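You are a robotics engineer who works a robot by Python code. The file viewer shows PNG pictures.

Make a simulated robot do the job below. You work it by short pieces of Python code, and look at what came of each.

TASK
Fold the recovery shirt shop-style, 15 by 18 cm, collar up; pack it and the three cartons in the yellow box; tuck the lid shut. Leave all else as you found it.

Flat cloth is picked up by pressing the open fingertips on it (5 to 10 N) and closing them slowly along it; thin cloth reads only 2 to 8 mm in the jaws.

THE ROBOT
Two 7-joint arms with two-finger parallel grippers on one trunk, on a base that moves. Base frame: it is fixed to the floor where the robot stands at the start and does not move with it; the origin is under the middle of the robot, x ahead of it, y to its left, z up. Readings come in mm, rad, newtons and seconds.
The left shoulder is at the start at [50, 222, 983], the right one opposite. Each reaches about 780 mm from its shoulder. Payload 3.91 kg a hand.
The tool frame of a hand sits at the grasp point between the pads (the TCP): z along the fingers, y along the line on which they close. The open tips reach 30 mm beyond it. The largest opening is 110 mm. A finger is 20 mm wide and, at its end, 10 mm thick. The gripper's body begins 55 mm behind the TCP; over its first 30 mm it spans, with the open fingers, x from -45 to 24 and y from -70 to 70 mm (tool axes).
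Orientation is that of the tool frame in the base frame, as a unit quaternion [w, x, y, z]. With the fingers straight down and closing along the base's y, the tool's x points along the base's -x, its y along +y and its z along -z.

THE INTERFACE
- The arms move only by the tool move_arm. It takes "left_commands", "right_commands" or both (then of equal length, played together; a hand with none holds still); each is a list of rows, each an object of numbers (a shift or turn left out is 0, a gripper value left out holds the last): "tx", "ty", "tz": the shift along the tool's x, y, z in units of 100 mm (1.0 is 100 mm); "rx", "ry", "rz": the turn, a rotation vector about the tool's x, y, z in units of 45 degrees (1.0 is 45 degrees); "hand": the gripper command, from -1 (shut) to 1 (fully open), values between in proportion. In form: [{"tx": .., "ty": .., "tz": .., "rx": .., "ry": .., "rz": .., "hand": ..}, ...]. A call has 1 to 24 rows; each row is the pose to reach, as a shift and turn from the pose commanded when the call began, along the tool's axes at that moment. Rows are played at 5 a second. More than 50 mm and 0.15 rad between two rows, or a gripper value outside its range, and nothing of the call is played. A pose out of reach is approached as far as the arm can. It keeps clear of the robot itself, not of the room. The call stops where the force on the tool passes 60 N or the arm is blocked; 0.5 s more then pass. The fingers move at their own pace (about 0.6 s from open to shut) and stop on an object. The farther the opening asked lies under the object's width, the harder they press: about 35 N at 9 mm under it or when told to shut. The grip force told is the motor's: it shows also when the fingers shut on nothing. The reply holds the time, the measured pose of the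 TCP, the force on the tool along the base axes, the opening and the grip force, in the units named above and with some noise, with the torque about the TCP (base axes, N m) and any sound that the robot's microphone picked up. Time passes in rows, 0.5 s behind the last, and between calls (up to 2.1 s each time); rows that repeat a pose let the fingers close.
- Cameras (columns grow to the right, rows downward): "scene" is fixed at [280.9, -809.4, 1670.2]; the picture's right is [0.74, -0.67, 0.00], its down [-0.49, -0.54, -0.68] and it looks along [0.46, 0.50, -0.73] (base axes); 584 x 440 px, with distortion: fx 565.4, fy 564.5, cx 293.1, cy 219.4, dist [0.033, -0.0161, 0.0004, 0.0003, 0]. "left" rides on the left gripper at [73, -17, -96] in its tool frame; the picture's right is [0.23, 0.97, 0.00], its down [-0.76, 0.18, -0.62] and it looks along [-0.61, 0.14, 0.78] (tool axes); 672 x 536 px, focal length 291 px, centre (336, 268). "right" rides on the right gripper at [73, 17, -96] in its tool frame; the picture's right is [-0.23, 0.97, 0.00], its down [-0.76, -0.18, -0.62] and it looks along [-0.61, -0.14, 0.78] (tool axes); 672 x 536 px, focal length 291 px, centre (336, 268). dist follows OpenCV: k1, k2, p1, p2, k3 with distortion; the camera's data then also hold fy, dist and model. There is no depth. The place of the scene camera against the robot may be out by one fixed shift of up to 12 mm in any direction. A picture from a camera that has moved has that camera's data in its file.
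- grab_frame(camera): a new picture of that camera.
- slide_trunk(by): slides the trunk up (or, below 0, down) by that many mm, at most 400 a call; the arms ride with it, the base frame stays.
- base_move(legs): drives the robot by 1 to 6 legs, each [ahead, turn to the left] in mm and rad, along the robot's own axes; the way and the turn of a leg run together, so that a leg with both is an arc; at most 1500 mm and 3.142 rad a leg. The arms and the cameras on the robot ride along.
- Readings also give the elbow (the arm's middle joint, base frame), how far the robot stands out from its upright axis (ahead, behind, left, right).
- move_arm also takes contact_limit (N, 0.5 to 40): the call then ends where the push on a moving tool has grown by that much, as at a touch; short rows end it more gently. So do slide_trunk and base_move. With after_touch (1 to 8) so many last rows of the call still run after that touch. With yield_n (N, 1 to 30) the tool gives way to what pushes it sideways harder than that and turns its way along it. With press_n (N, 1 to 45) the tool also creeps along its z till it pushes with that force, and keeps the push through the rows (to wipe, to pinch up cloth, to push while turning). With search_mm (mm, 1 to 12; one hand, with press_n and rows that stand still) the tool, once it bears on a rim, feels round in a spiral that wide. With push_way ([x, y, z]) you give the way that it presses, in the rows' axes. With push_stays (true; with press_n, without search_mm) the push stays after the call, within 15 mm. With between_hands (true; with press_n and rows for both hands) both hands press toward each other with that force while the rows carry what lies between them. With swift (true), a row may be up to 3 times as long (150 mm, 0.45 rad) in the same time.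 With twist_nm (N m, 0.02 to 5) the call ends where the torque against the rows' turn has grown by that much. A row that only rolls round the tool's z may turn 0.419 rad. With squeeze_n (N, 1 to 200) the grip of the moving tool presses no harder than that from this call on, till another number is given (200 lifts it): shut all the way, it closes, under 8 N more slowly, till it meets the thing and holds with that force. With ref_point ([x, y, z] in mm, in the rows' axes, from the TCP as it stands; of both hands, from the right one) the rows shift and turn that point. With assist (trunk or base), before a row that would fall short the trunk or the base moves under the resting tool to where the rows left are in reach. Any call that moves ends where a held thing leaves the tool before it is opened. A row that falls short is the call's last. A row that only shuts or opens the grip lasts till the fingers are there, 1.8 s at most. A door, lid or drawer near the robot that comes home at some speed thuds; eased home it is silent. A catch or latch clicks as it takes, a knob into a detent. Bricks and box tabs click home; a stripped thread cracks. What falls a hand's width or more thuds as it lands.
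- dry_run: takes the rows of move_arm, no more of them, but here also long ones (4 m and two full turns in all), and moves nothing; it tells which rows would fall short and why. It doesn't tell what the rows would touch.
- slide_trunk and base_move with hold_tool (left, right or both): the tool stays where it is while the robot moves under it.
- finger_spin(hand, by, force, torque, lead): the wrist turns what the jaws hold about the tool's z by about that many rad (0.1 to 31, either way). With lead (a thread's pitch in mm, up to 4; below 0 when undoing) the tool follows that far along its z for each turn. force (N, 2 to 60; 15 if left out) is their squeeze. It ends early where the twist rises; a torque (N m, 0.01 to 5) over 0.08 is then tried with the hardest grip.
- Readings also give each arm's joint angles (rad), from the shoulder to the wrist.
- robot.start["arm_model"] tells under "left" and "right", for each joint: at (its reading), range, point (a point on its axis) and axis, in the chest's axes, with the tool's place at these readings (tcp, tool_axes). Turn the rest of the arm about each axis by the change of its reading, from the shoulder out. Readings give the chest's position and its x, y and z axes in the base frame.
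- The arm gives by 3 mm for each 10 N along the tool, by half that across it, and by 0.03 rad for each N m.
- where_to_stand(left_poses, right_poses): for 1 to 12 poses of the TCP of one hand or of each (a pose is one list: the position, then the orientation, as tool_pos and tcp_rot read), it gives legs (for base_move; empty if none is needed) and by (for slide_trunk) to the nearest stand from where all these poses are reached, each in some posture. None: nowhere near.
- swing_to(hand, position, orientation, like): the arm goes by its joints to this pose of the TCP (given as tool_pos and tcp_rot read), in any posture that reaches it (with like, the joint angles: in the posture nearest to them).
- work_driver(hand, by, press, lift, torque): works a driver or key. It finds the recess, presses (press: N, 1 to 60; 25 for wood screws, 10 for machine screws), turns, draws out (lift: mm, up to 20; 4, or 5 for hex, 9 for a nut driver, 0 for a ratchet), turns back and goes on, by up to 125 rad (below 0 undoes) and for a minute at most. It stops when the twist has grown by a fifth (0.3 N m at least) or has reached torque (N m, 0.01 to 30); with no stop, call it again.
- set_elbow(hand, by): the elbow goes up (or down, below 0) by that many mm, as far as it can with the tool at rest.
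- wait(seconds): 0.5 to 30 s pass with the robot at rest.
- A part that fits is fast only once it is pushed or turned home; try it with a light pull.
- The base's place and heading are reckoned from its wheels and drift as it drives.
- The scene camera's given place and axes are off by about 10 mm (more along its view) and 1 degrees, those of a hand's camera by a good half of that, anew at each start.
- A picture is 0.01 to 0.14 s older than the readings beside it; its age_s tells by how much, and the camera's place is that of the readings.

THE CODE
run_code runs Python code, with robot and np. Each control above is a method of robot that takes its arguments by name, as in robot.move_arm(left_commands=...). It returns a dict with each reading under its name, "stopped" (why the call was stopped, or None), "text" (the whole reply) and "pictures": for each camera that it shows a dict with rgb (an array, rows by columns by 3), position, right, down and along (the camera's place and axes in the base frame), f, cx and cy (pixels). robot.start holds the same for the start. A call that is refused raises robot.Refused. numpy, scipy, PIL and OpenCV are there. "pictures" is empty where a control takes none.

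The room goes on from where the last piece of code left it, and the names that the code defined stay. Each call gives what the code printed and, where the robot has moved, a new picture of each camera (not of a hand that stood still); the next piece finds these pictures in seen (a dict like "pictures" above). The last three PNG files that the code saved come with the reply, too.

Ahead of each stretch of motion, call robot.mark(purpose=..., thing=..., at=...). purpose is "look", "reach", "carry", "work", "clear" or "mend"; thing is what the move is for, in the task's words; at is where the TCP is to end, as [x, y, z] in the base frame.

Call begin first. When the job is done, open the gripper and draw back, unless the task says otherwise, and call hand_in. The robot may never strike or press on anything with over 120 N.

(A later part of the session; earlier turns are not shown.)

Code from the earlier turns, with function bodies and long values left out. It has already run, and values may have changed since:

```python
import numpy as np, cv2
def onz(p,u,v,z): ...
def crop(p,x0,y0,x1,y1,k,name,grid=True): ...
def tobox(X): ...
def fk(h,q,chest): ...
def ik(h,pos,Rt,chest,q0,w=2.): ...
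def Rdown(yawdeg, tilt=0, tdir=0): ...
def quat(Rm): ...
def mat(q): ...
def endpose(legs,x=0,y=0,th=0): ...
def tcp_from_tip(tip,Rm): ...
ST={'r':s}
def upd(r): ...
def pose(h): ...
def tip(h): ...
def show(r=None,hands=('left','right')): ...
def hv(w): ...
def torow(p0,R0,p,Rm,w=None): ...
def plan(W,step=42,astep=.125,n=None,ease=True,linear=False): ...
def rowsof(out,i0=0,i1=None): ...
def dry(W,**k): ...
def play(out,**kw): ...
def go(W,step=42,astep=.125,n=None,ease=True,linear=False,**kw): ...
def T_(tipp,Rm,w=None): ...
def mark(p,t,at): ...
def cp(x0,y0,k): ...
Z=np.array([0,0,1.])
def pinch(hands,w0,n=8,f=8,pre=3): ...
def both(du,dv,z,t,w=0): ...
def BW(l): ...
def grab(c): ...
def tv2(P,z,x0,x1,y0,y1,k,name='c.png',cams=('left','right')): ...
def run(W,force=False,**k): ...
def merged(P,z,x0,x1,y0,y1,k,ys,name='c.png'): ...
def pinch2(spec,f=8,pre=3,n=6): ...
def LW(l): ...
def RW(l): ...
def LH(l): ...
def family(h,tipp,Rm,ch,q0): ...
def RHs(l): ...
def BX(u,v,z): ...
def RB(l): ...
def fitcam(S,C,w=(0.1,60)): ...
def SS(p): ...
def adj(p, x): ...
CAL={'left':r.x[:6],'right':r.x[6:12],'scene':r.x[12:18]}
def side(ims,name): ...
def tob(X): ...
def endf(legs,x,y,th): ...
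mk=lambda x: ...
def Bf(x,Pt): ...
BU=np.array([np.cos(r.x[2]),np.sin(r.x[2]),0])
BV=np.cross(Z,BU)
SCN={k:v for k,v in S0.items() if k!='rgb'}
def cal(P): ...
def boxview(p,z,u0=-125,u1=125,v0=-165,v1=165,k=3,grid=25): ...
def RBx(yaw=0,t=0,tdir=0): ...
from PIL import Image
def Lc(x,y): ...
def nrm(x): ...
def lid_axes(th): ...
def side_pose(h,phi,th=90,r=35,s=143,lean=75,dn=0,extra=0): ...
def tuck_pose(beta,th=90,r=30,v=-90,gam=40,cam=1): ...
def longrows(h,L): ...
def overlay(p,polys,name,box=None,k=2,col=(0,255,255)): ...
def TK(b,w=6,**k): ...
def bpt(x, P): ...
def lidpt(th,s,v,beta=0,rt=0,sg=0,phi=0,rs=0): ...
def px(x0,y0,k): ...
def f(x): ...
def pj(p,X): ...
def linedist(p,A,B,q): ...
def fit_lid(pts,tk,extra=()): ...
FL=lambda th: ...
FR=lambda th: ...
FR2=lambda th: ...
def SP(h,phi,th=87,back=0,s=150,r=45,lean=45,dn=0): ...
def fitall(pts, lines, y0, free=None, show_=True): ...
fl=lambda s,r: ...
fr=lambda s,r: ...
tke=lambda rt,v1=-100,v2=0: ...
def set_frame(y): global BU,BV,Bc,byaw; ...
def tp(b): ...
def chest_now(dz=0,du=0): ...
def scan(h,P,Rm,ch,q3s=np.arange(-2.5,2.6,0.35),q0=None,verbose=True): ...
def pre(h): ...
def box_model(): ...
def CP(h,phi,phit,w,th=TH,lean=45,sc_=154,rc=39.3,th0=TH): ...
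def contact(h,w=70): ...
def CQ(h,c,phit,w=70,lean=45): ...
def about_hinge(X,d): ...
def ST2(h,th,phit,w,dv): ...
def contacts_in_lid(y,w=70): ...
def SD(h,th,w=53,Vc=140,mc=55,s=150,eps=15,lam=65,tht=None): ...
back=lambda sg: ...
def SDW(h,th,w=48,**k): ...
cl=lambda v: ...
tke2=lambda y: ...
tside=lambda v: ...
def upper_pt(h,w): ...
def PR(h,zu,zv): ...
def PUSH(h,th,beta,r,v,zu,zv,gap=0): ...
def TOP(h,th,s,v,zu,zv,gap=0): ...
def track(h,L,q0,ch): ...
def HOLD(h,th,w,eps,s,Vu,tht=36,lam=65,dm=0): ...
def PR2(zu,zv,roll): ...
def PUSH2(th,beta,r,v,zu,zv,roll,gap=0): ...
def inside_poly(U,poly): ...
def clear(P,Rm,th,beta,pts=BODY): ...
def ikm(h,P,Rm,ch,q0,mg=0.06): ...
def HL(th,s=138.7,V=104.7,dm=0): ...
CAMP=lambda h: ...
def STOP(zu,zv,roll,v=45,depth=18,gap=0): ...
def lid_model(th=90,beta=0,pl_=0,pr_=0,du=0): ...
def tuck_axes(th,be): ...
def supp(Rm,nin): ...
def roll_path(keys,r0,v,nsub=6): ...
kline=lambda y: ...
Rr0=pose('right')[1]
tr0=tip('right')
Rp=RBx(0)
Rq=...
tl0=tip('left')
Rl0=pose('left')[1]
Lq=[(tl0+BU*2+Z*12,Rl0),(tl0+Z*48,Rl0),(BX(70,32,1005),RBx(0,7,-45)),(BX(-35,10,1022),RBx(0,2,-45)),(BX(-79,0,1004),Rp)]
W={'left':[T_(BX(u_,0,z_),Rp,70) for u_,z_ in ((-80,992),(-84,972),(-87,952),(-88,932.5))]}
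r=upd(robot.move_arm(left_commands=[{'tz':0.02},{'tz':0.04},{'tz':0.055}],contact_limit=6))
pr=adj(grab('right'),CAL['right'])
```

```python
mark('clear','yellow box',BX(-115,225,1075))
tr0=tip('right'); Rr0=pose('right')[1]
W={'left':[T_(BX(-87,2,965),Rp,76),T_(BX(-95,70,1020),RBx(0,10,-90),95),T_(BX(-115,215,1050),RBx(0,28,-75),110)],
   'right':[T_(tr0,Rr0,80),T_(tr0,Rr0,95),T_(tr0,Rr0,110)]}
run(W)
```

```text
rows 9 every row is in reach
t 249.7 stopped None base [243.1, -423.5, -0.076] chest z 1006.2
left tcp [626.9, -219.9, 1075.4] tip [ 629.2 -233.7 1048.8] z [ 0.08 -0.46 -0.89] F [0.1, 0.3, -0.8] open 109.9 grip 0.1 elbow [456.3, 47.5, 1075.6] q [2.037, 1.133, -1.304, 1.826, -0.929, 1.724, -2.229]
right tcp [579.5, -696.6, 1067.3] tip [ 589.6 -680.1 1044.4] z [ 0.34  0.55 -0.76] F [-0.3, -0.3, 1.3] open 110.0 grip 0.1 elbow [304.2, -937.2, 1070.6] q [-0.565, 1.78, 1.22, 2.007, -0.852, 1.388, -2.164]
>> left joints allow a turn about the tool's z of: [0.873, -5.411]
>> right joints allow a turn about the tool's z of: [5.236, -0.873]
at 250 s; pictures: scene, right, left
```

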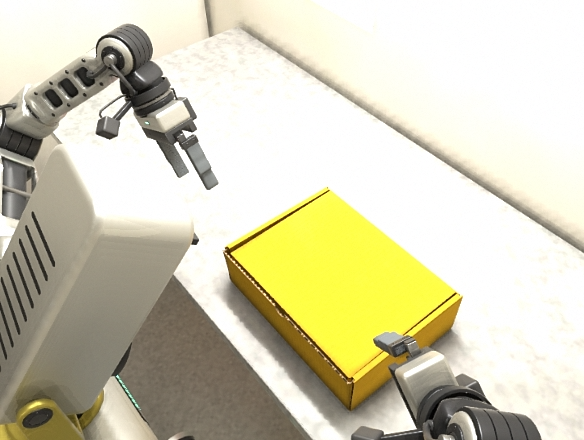

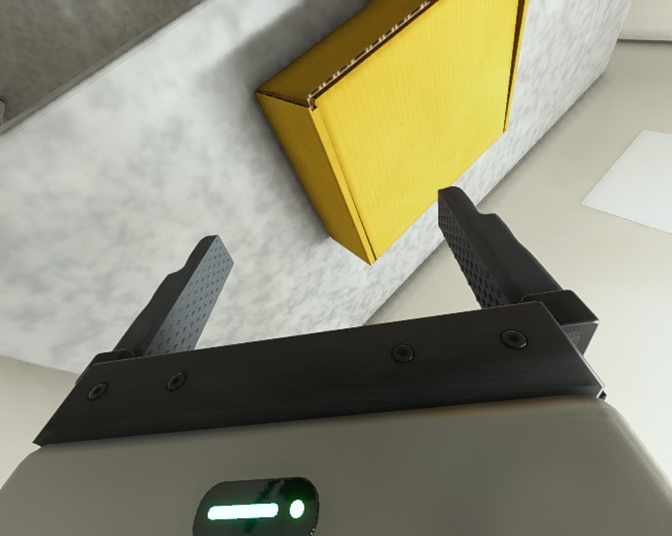

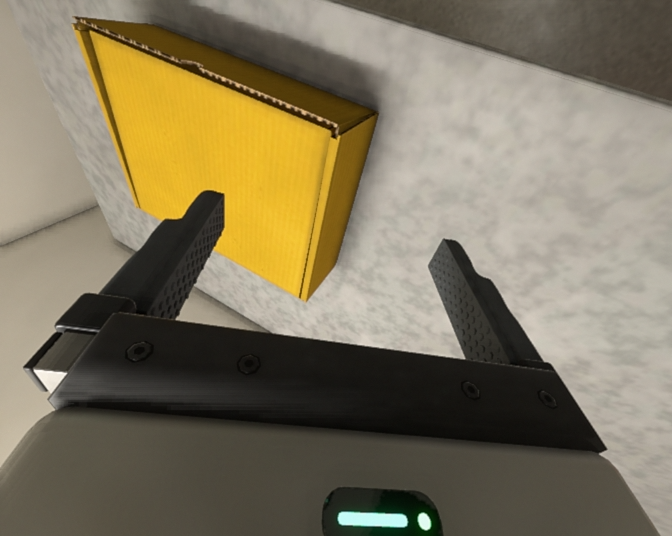

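```python
a0={c:seen[c]['rgb'].copy() for c in ('scene','right','left')}
upd(robot.wait(seconds=6))
a1={c:grab(c)['rgb'] for c in ('scene','right','left')}
big=lambda im,b,k:np.array(Image.fromarray(im[b[1]:b[3],b[0]:b[2]]).resize(((b[2]-b[0])*k,(b[3]-b[1])*k),Image.LANCZOS))
Image.fromarray(np.hstack([big(a0['right'],(250,30,420,200),4),big(a1['right'],(250,30,420,200),4)])).save('r.png')
Image.fromarray(np.hstack([big(a0['left'],(220,50,390,220),4),big(a1['left'],(220,50,390,220),4)])).save('l.png')
Image.fromarray(big(a1['scene'],(190,160,490,430),4)).save('s.png')
```

```text
at 256 s; pictures: scene, r.png, l.png, s.png
```

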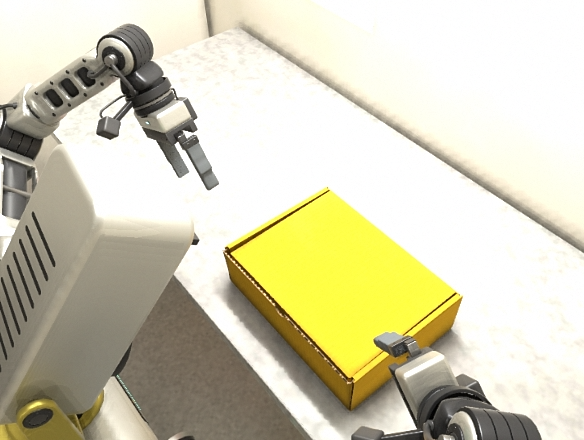

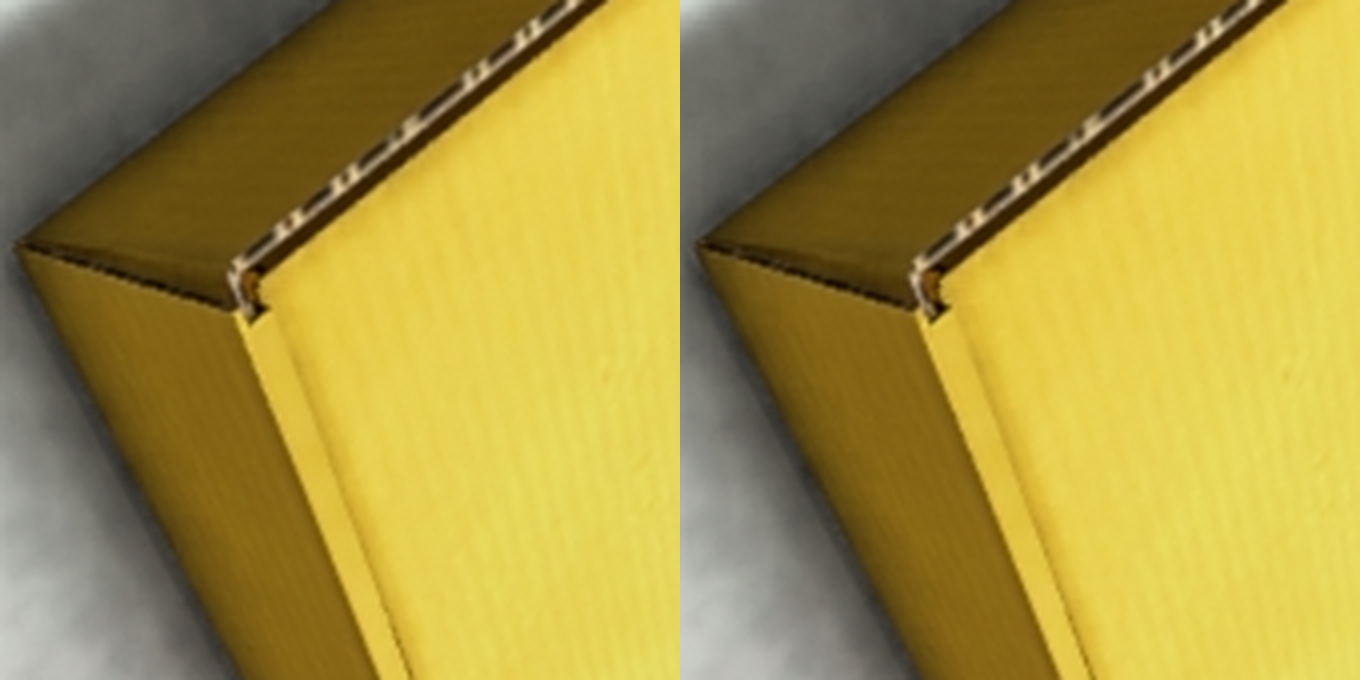

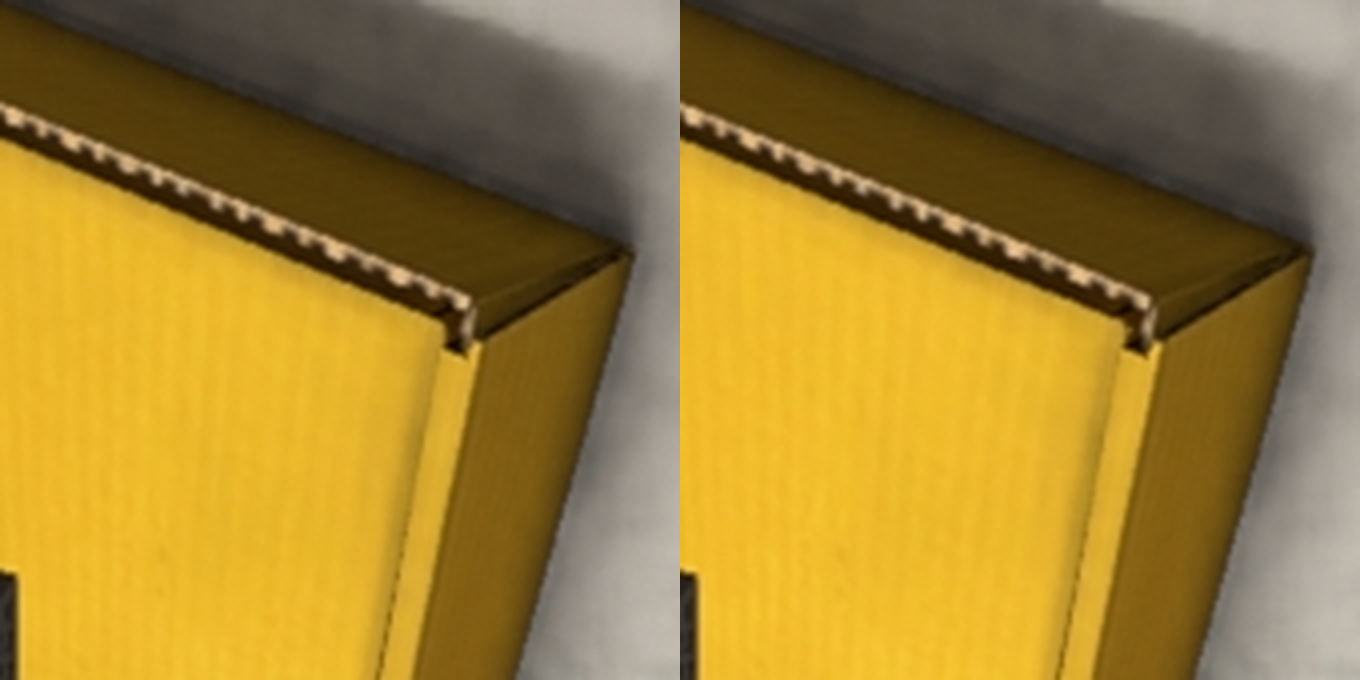

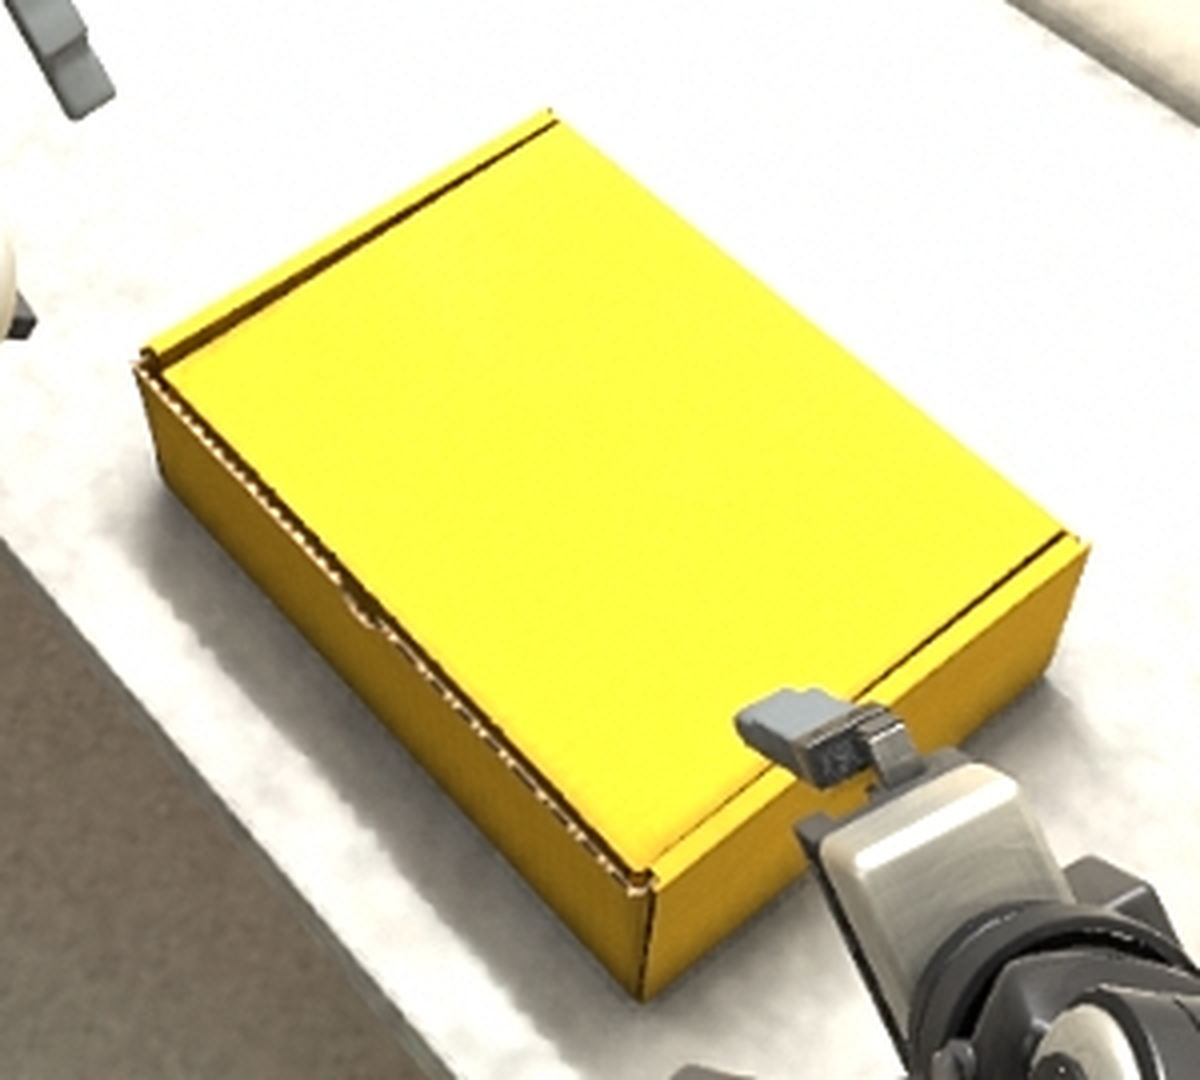

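```python
pr=adj(grab('right'),CAL['right']); pl=adj(grab('left'),CAL['left']); sc=dict(SCN,rgb=grab('scene')['rgb'])
crop(pr,250,70,350,130,12,'r.png'); crop(pl,300,95,390,160,12,'l.png')
print(tob(pr['position']),tob(pl['position']))
```

```text
[-218.4 -274.2 1145.3] [-208.3  252.2 1163.1]
at 256 s; pictures: r.png, l.png
```

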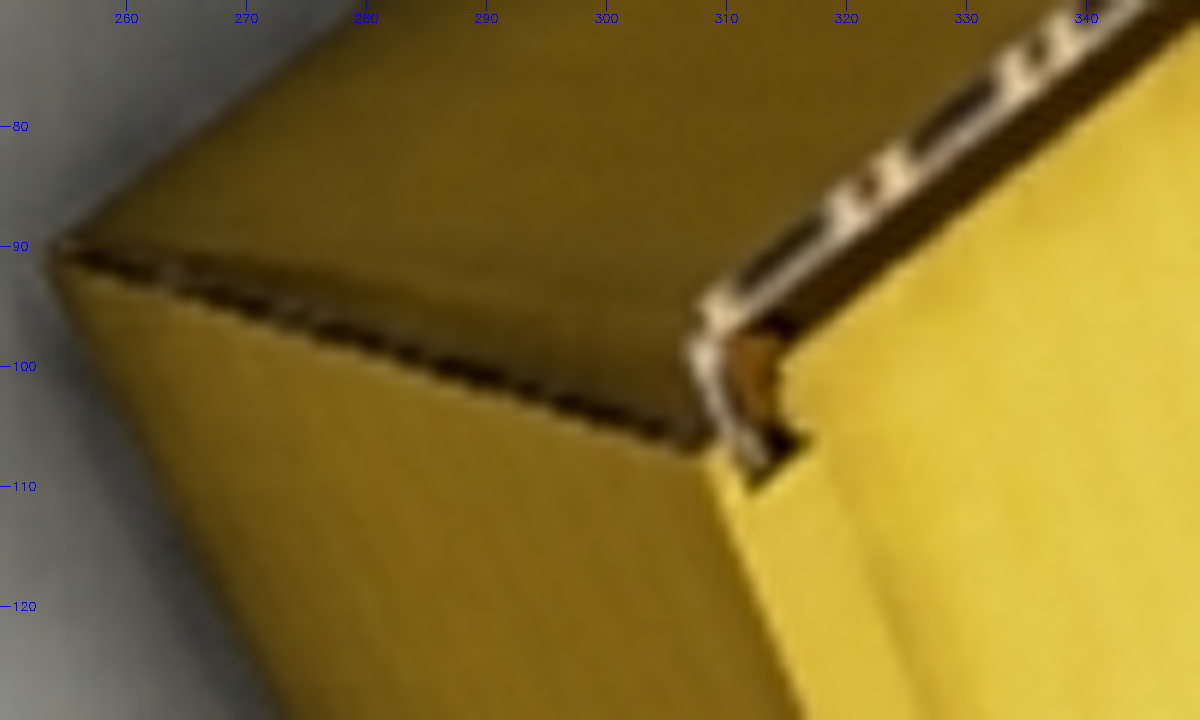

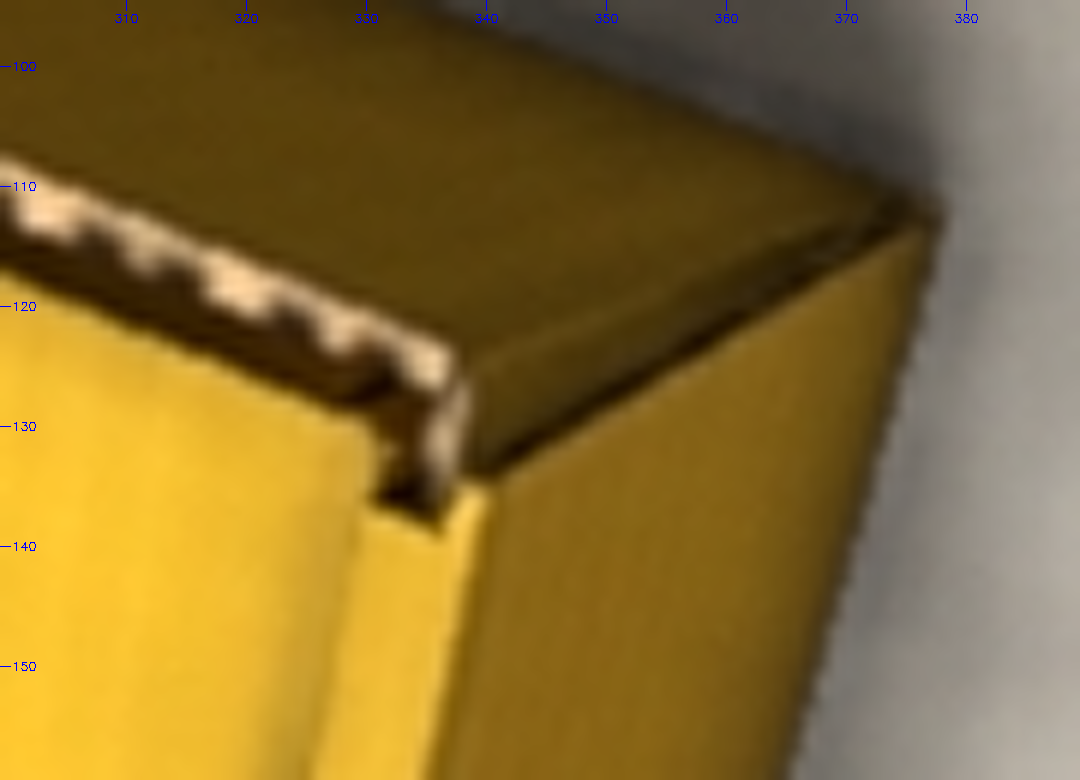

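```python
Rr=px(250,70,12); Ll=px(300,95,12)
for nm,p,q,z in (('R side end',pr,Rr(705,455),933),('R wall outer',pr,Rr(760,248),933),('R wall outer2',pr,Rr(1100,0),933),('R lid edge',pr,Rr(1000,185),927),('L side end',pl,Ll(490,485),933),('L wall outer',pl,Ll(400,322),933),('L wall outer2',pl,Ll(20,163),933),('L lid edge',pl,Ll(200,345),927),('R bottom',pr,Rr(48,255),841),('L bottom',pl,Ll(945,210),841)):
    print(nm,tob(np.ravel(onz(p,q[0],q[1],z))))
```

```text
R side end [-111.4 -158.6  933. ]
R wall outer [-119.6 -149.3  933. ]
R wall outer2 [-118.5 -118.3  933. ]
R lid edge [-110.1 -126.1  927. ]
L side end [-113.2  159.8  933. ]
L wall outer [-121.1  150.9  933. ]
L wall outer2 [-121.2  120.4  933. ]
L lid edge [-112.   133.2  927. ]
R bottom [-111.6 -158.   841. ]
L bottom [-112.6  159.3  841. ]
at 256 s; pictures: none, as the robot has not moved
```

```python
Rq_=RBx(90,15,0); nq=Rq_[:,1]*np.sign(Rq_[:,1]@BU)
Pq_=BX(-80,52,929.3)-nq*24
print(tob(Pq_),tob(Pq_-nq*24))
mark('mend','yellow box: square its front wall',Pq_-30*Rq_[:,2])
W={'left':[T_(BX(-114,140,1020),RBx(45,15,-50),75),T_(Pq_+Z*42-BU*3+BV*10,RBx(85,15,-4),50),T_(Pq_+Z*12,Rq_,48),T_(Pq_,Rq_,48)]}
run(W)
```

```text
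[-103.2   52.   923.1] [-126.4   52.   916.9]
rows 15 every row is in reach
t 259.2 stopped None base [243.1, -423.5, -0.076] chest z 1006.7
left tcp [615.1, -396.4, 952.6] tip [ 622.8 -397.   923.6] z [ 0.26 -0.02 -0.97] F [-0.1, -0.8, -0.1] open 51.0 grip 0.0 elbow [549.2, -104.9, 1158.5] q [2.166, 0.476, -1.724, 2.035, -1.3, 1.443, -0.065]
right tcp [579.5, -696.4, 1067.3] tip [ 589.6 -679.9 1044.4] z [ 0.34  0.55 -0.76] F [0.1, 0.1, -0.5] open 110.0 grip 0.0 elbow [306.2, -939.5, 1072.5] q [-0.565, 1.78, 1.22, 2.007, -0.853, 1.388, -2.166]
>> left joints allow a turn about the tool's z of: [2.967, -3.665]
at 259 s; pictures: scene, left
```

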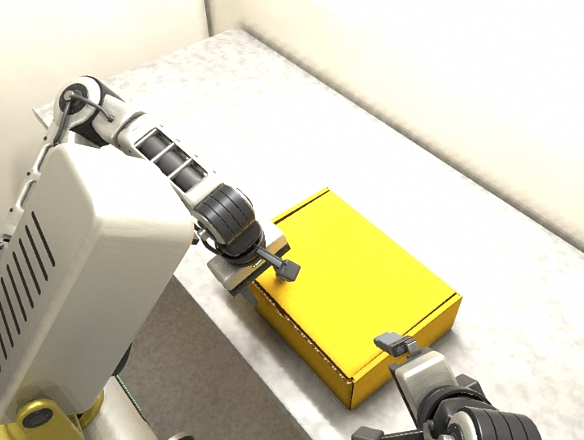

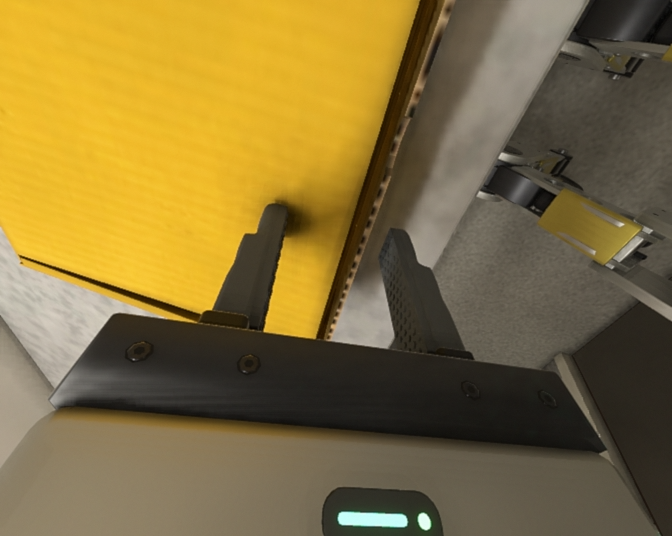

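```python
t0_=tip('left'); R0=pose('left')[1]
W={'left':[T_(t0_-Z*1.6,R0,48),T_(t0_-Z*1.4+BU*1.5,R0,41),T_(t0_-Z*1.0+BU*3,R0,35),T_(t0_-Z*0.6+BU*4,R0,29)]}
run(W,n=4,ease=False,contact_limit=20)
pr=adj(grab('right'),CAL['right']); crop(pr,230,30,400,160,7,'r.png')
```

```text
rows 4 every row is in reach
t 260.5 stopped None base [243.1, -423.5, -0.076] chest z 1006.6
left tcp [619.2, -395.9, 953.6] tip [ 626.9 -396.6  924.6] z [ 0.26 -0.02 -0.97] F [-1.6, -0.1, 1.2] open 31.7 grip 2.6 elbow [549.0, -105.8, 1155.5] q [2.162, 0.48, -1.726, 2.028, -1.307, 1.442, -0.075]
right tcp [579.4, -696.5, 1067.2] tip [ 589.5 -680.  1044.3] z [ 0.34  0.55 -0.76] F [-0.4, -1.1, -0.2] open 110.0 grip 0.1 elbow [306.2, -939.5, 1072.5] q [-0.565, 1.78, 1.22, 2.007, -0.853, 1.388, -2.166]
>> left joints allow a turn about the tool's z of: [2.967, -3.665]
at 260 s; pictures: scene, left, r.png
```

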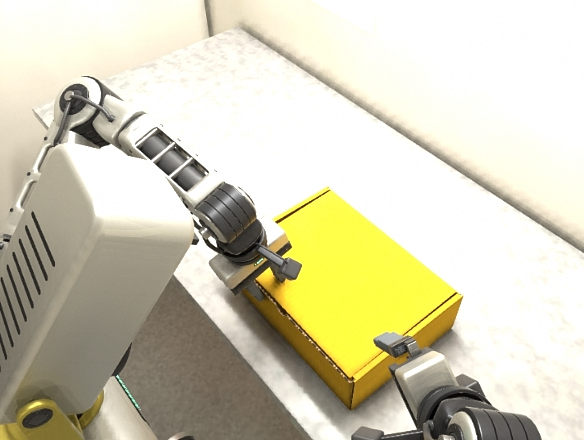

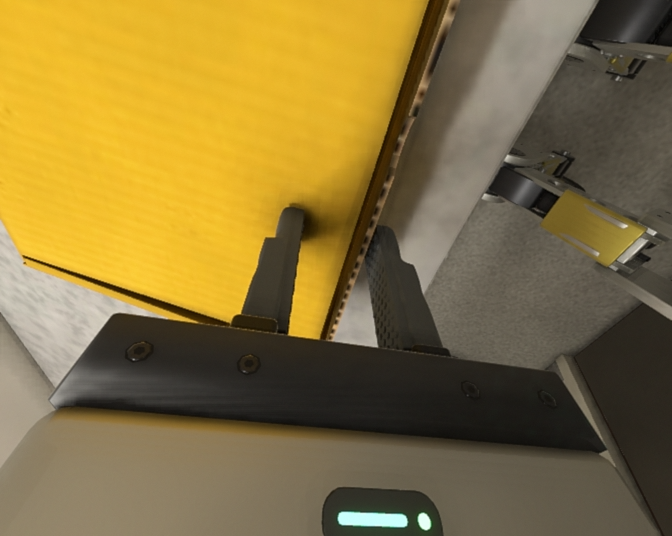

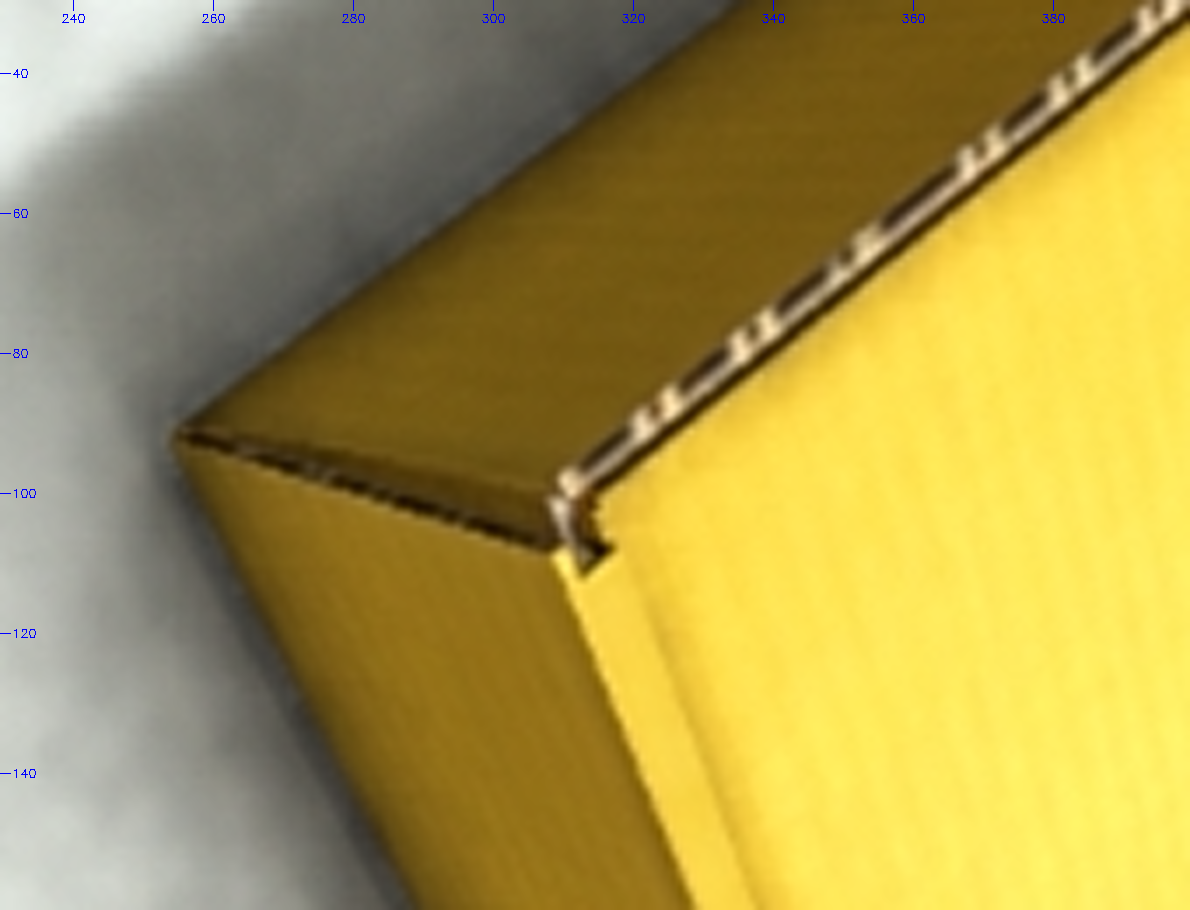

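```python
t0_=tip('left'); R0=pose('left')[1]
W={'left':[T_(t0_-Z*1.8,R0,29),T_(t0_-Z*2.0+BU*1,R0,24),T_(t0_-Z*1.8+BU*1.5,R0,19)]}
run(W,n=3,ease=False,contact_limit=20)
pr=adj(grab('right'),CAL['right']); crop(pr,230,30,400,160,7,'r.png'); print(tob(tip('left')))
```

```text
rows 3 every row is in reach
t 262.1 stopped None base [243.1, -423.4, -0.076] chest z 1006.7
left tcp [620.5, -397.7, 953.4] tip [ 628.5 -398.5  924.5] z [ 0.27 -0.03 -0.96] F [-2.2, 0.0, 6.7] open 20.8 grip 8.1 elbow [549.0, -105.8, 1155.5] q [2.162, 0.478, -1.724, 2.028, -1.314, 1.44, -0.072]
right tcp [579.0, -696.4, 1067.4] tip [ 589.1 -679.9 1044.5] z [ 0.34  0.55 -0.76] F [0.5, 0.5, 0.2] open 110.0 grip 0.0 elbow [306.2, -939.5, 1072.5] q [-0.565, 1.78, 1.22, 2.007, -0.853, 1.388, -2.166]
>> left joints allow a turn about the tool's z of: [2.967, -3.665]
[-99.2  50.7 924.5]
at 262 s; pictures: scene, left, r.png
```

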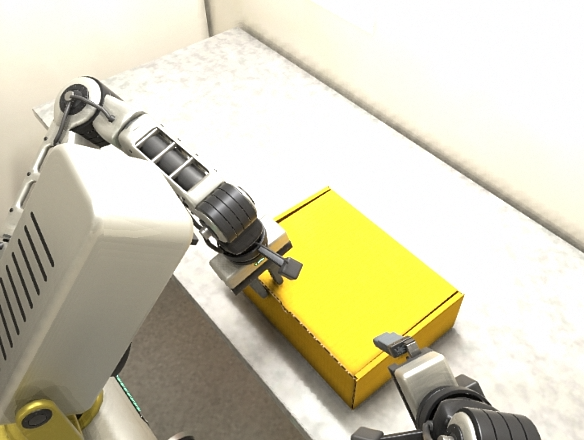

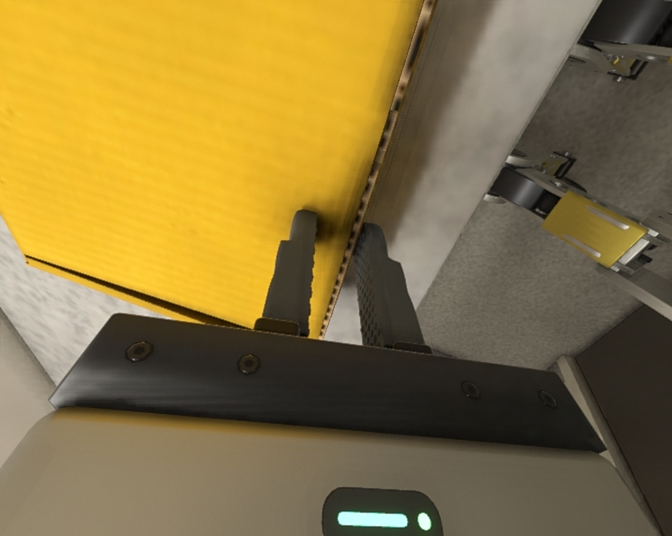

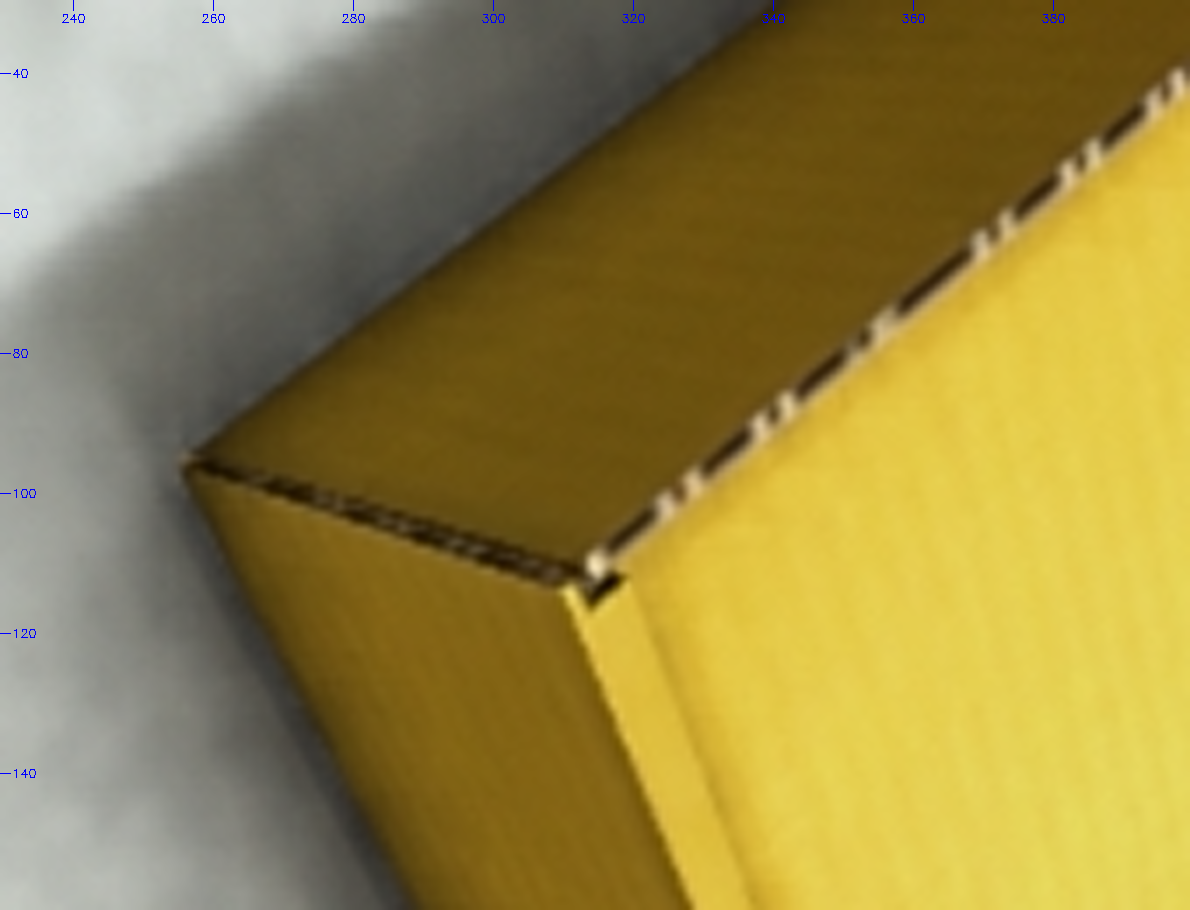

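```python
t0_=tip('left'); R0=pose('left')[1]
mark('clear','yellow box',BX(-115,215,1075))
W={'left':[T_(t0_+Z*6-BU*2,R0,36),T_(t0_+Z*45-BU*4+BV*8,R0,60),T_(BX(-110,130,1020),RBx(75,18,-45),90),T_(BX(-115,215,1050),RBx(62,26,-70),110)]}
run(W)
pr=adj(grab('right'),CAL['right']); crop(pr,230,30,400,160,7,'r.png')
```

```text
rows 8 every row is in reach
t 264.2 stopped None base [243.1, -423.5, -0.076] chest z 1006.5
left tcp [627.7, -219.0, 1073.8] tip [ 630.8 -231.8 1046.8] z [ 0.1  -0.43 -0.9 ] F [-0.4, 0.1, -0.5] open 109.5 grip 0.3 elbow [448.7, 45.5, 1089.4] q [2.159, 1.138, -1.452, 1.843, -0.929, 1.688, -1.171]
right tcp [579.5, -696.4, 1067.3] tip [ 589.6 -679.9 1044.4] z [ 0.34  0.55 -0.76] F [-0.1, -0.1, -0.4] open 110.0 grip 0.2 elbow [306.2, -939.5, 1072.5] q [-0.567, 1.778, 1.218, 2.011, -0.855, 1.386, -2.166]
>> left joints allow a turn about the tool's z of: [1.92, -4.363]
at 264 s; pictures: scene, left, r.png
```

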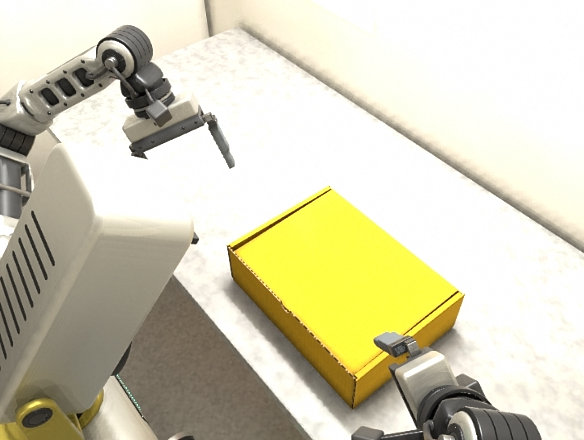

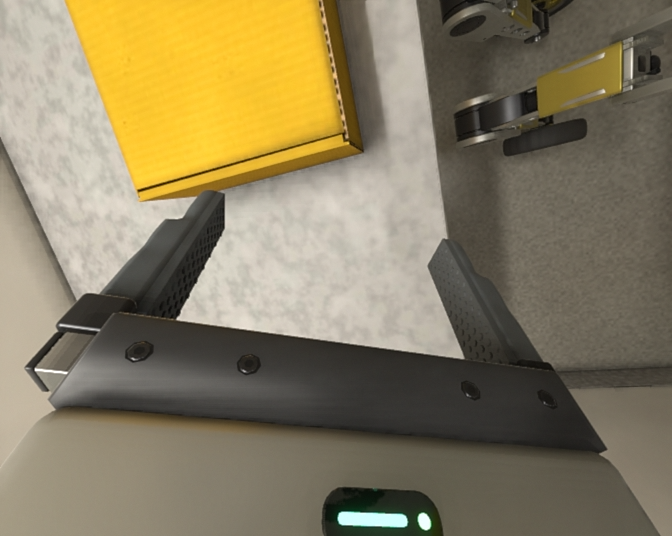

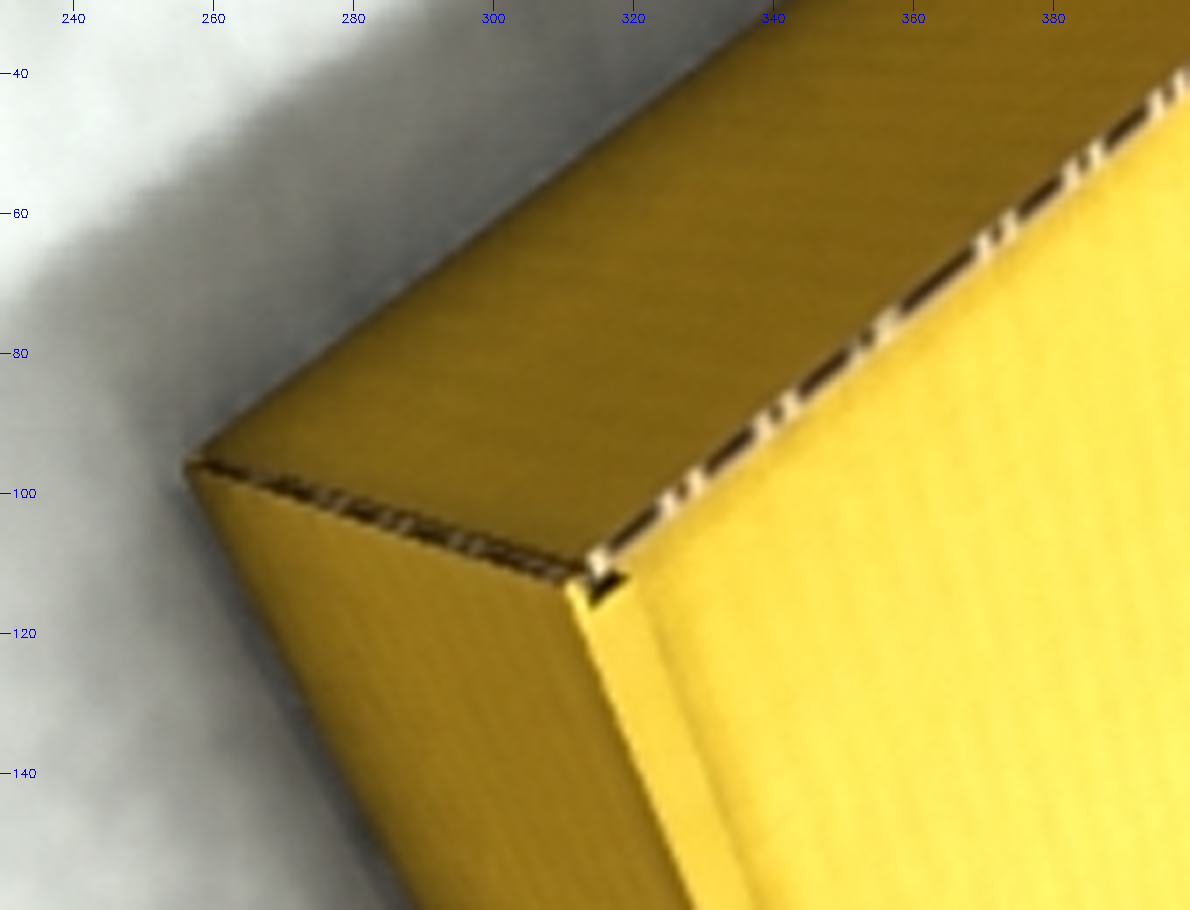

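Request:
hand_in()

```text
Handed in.
```

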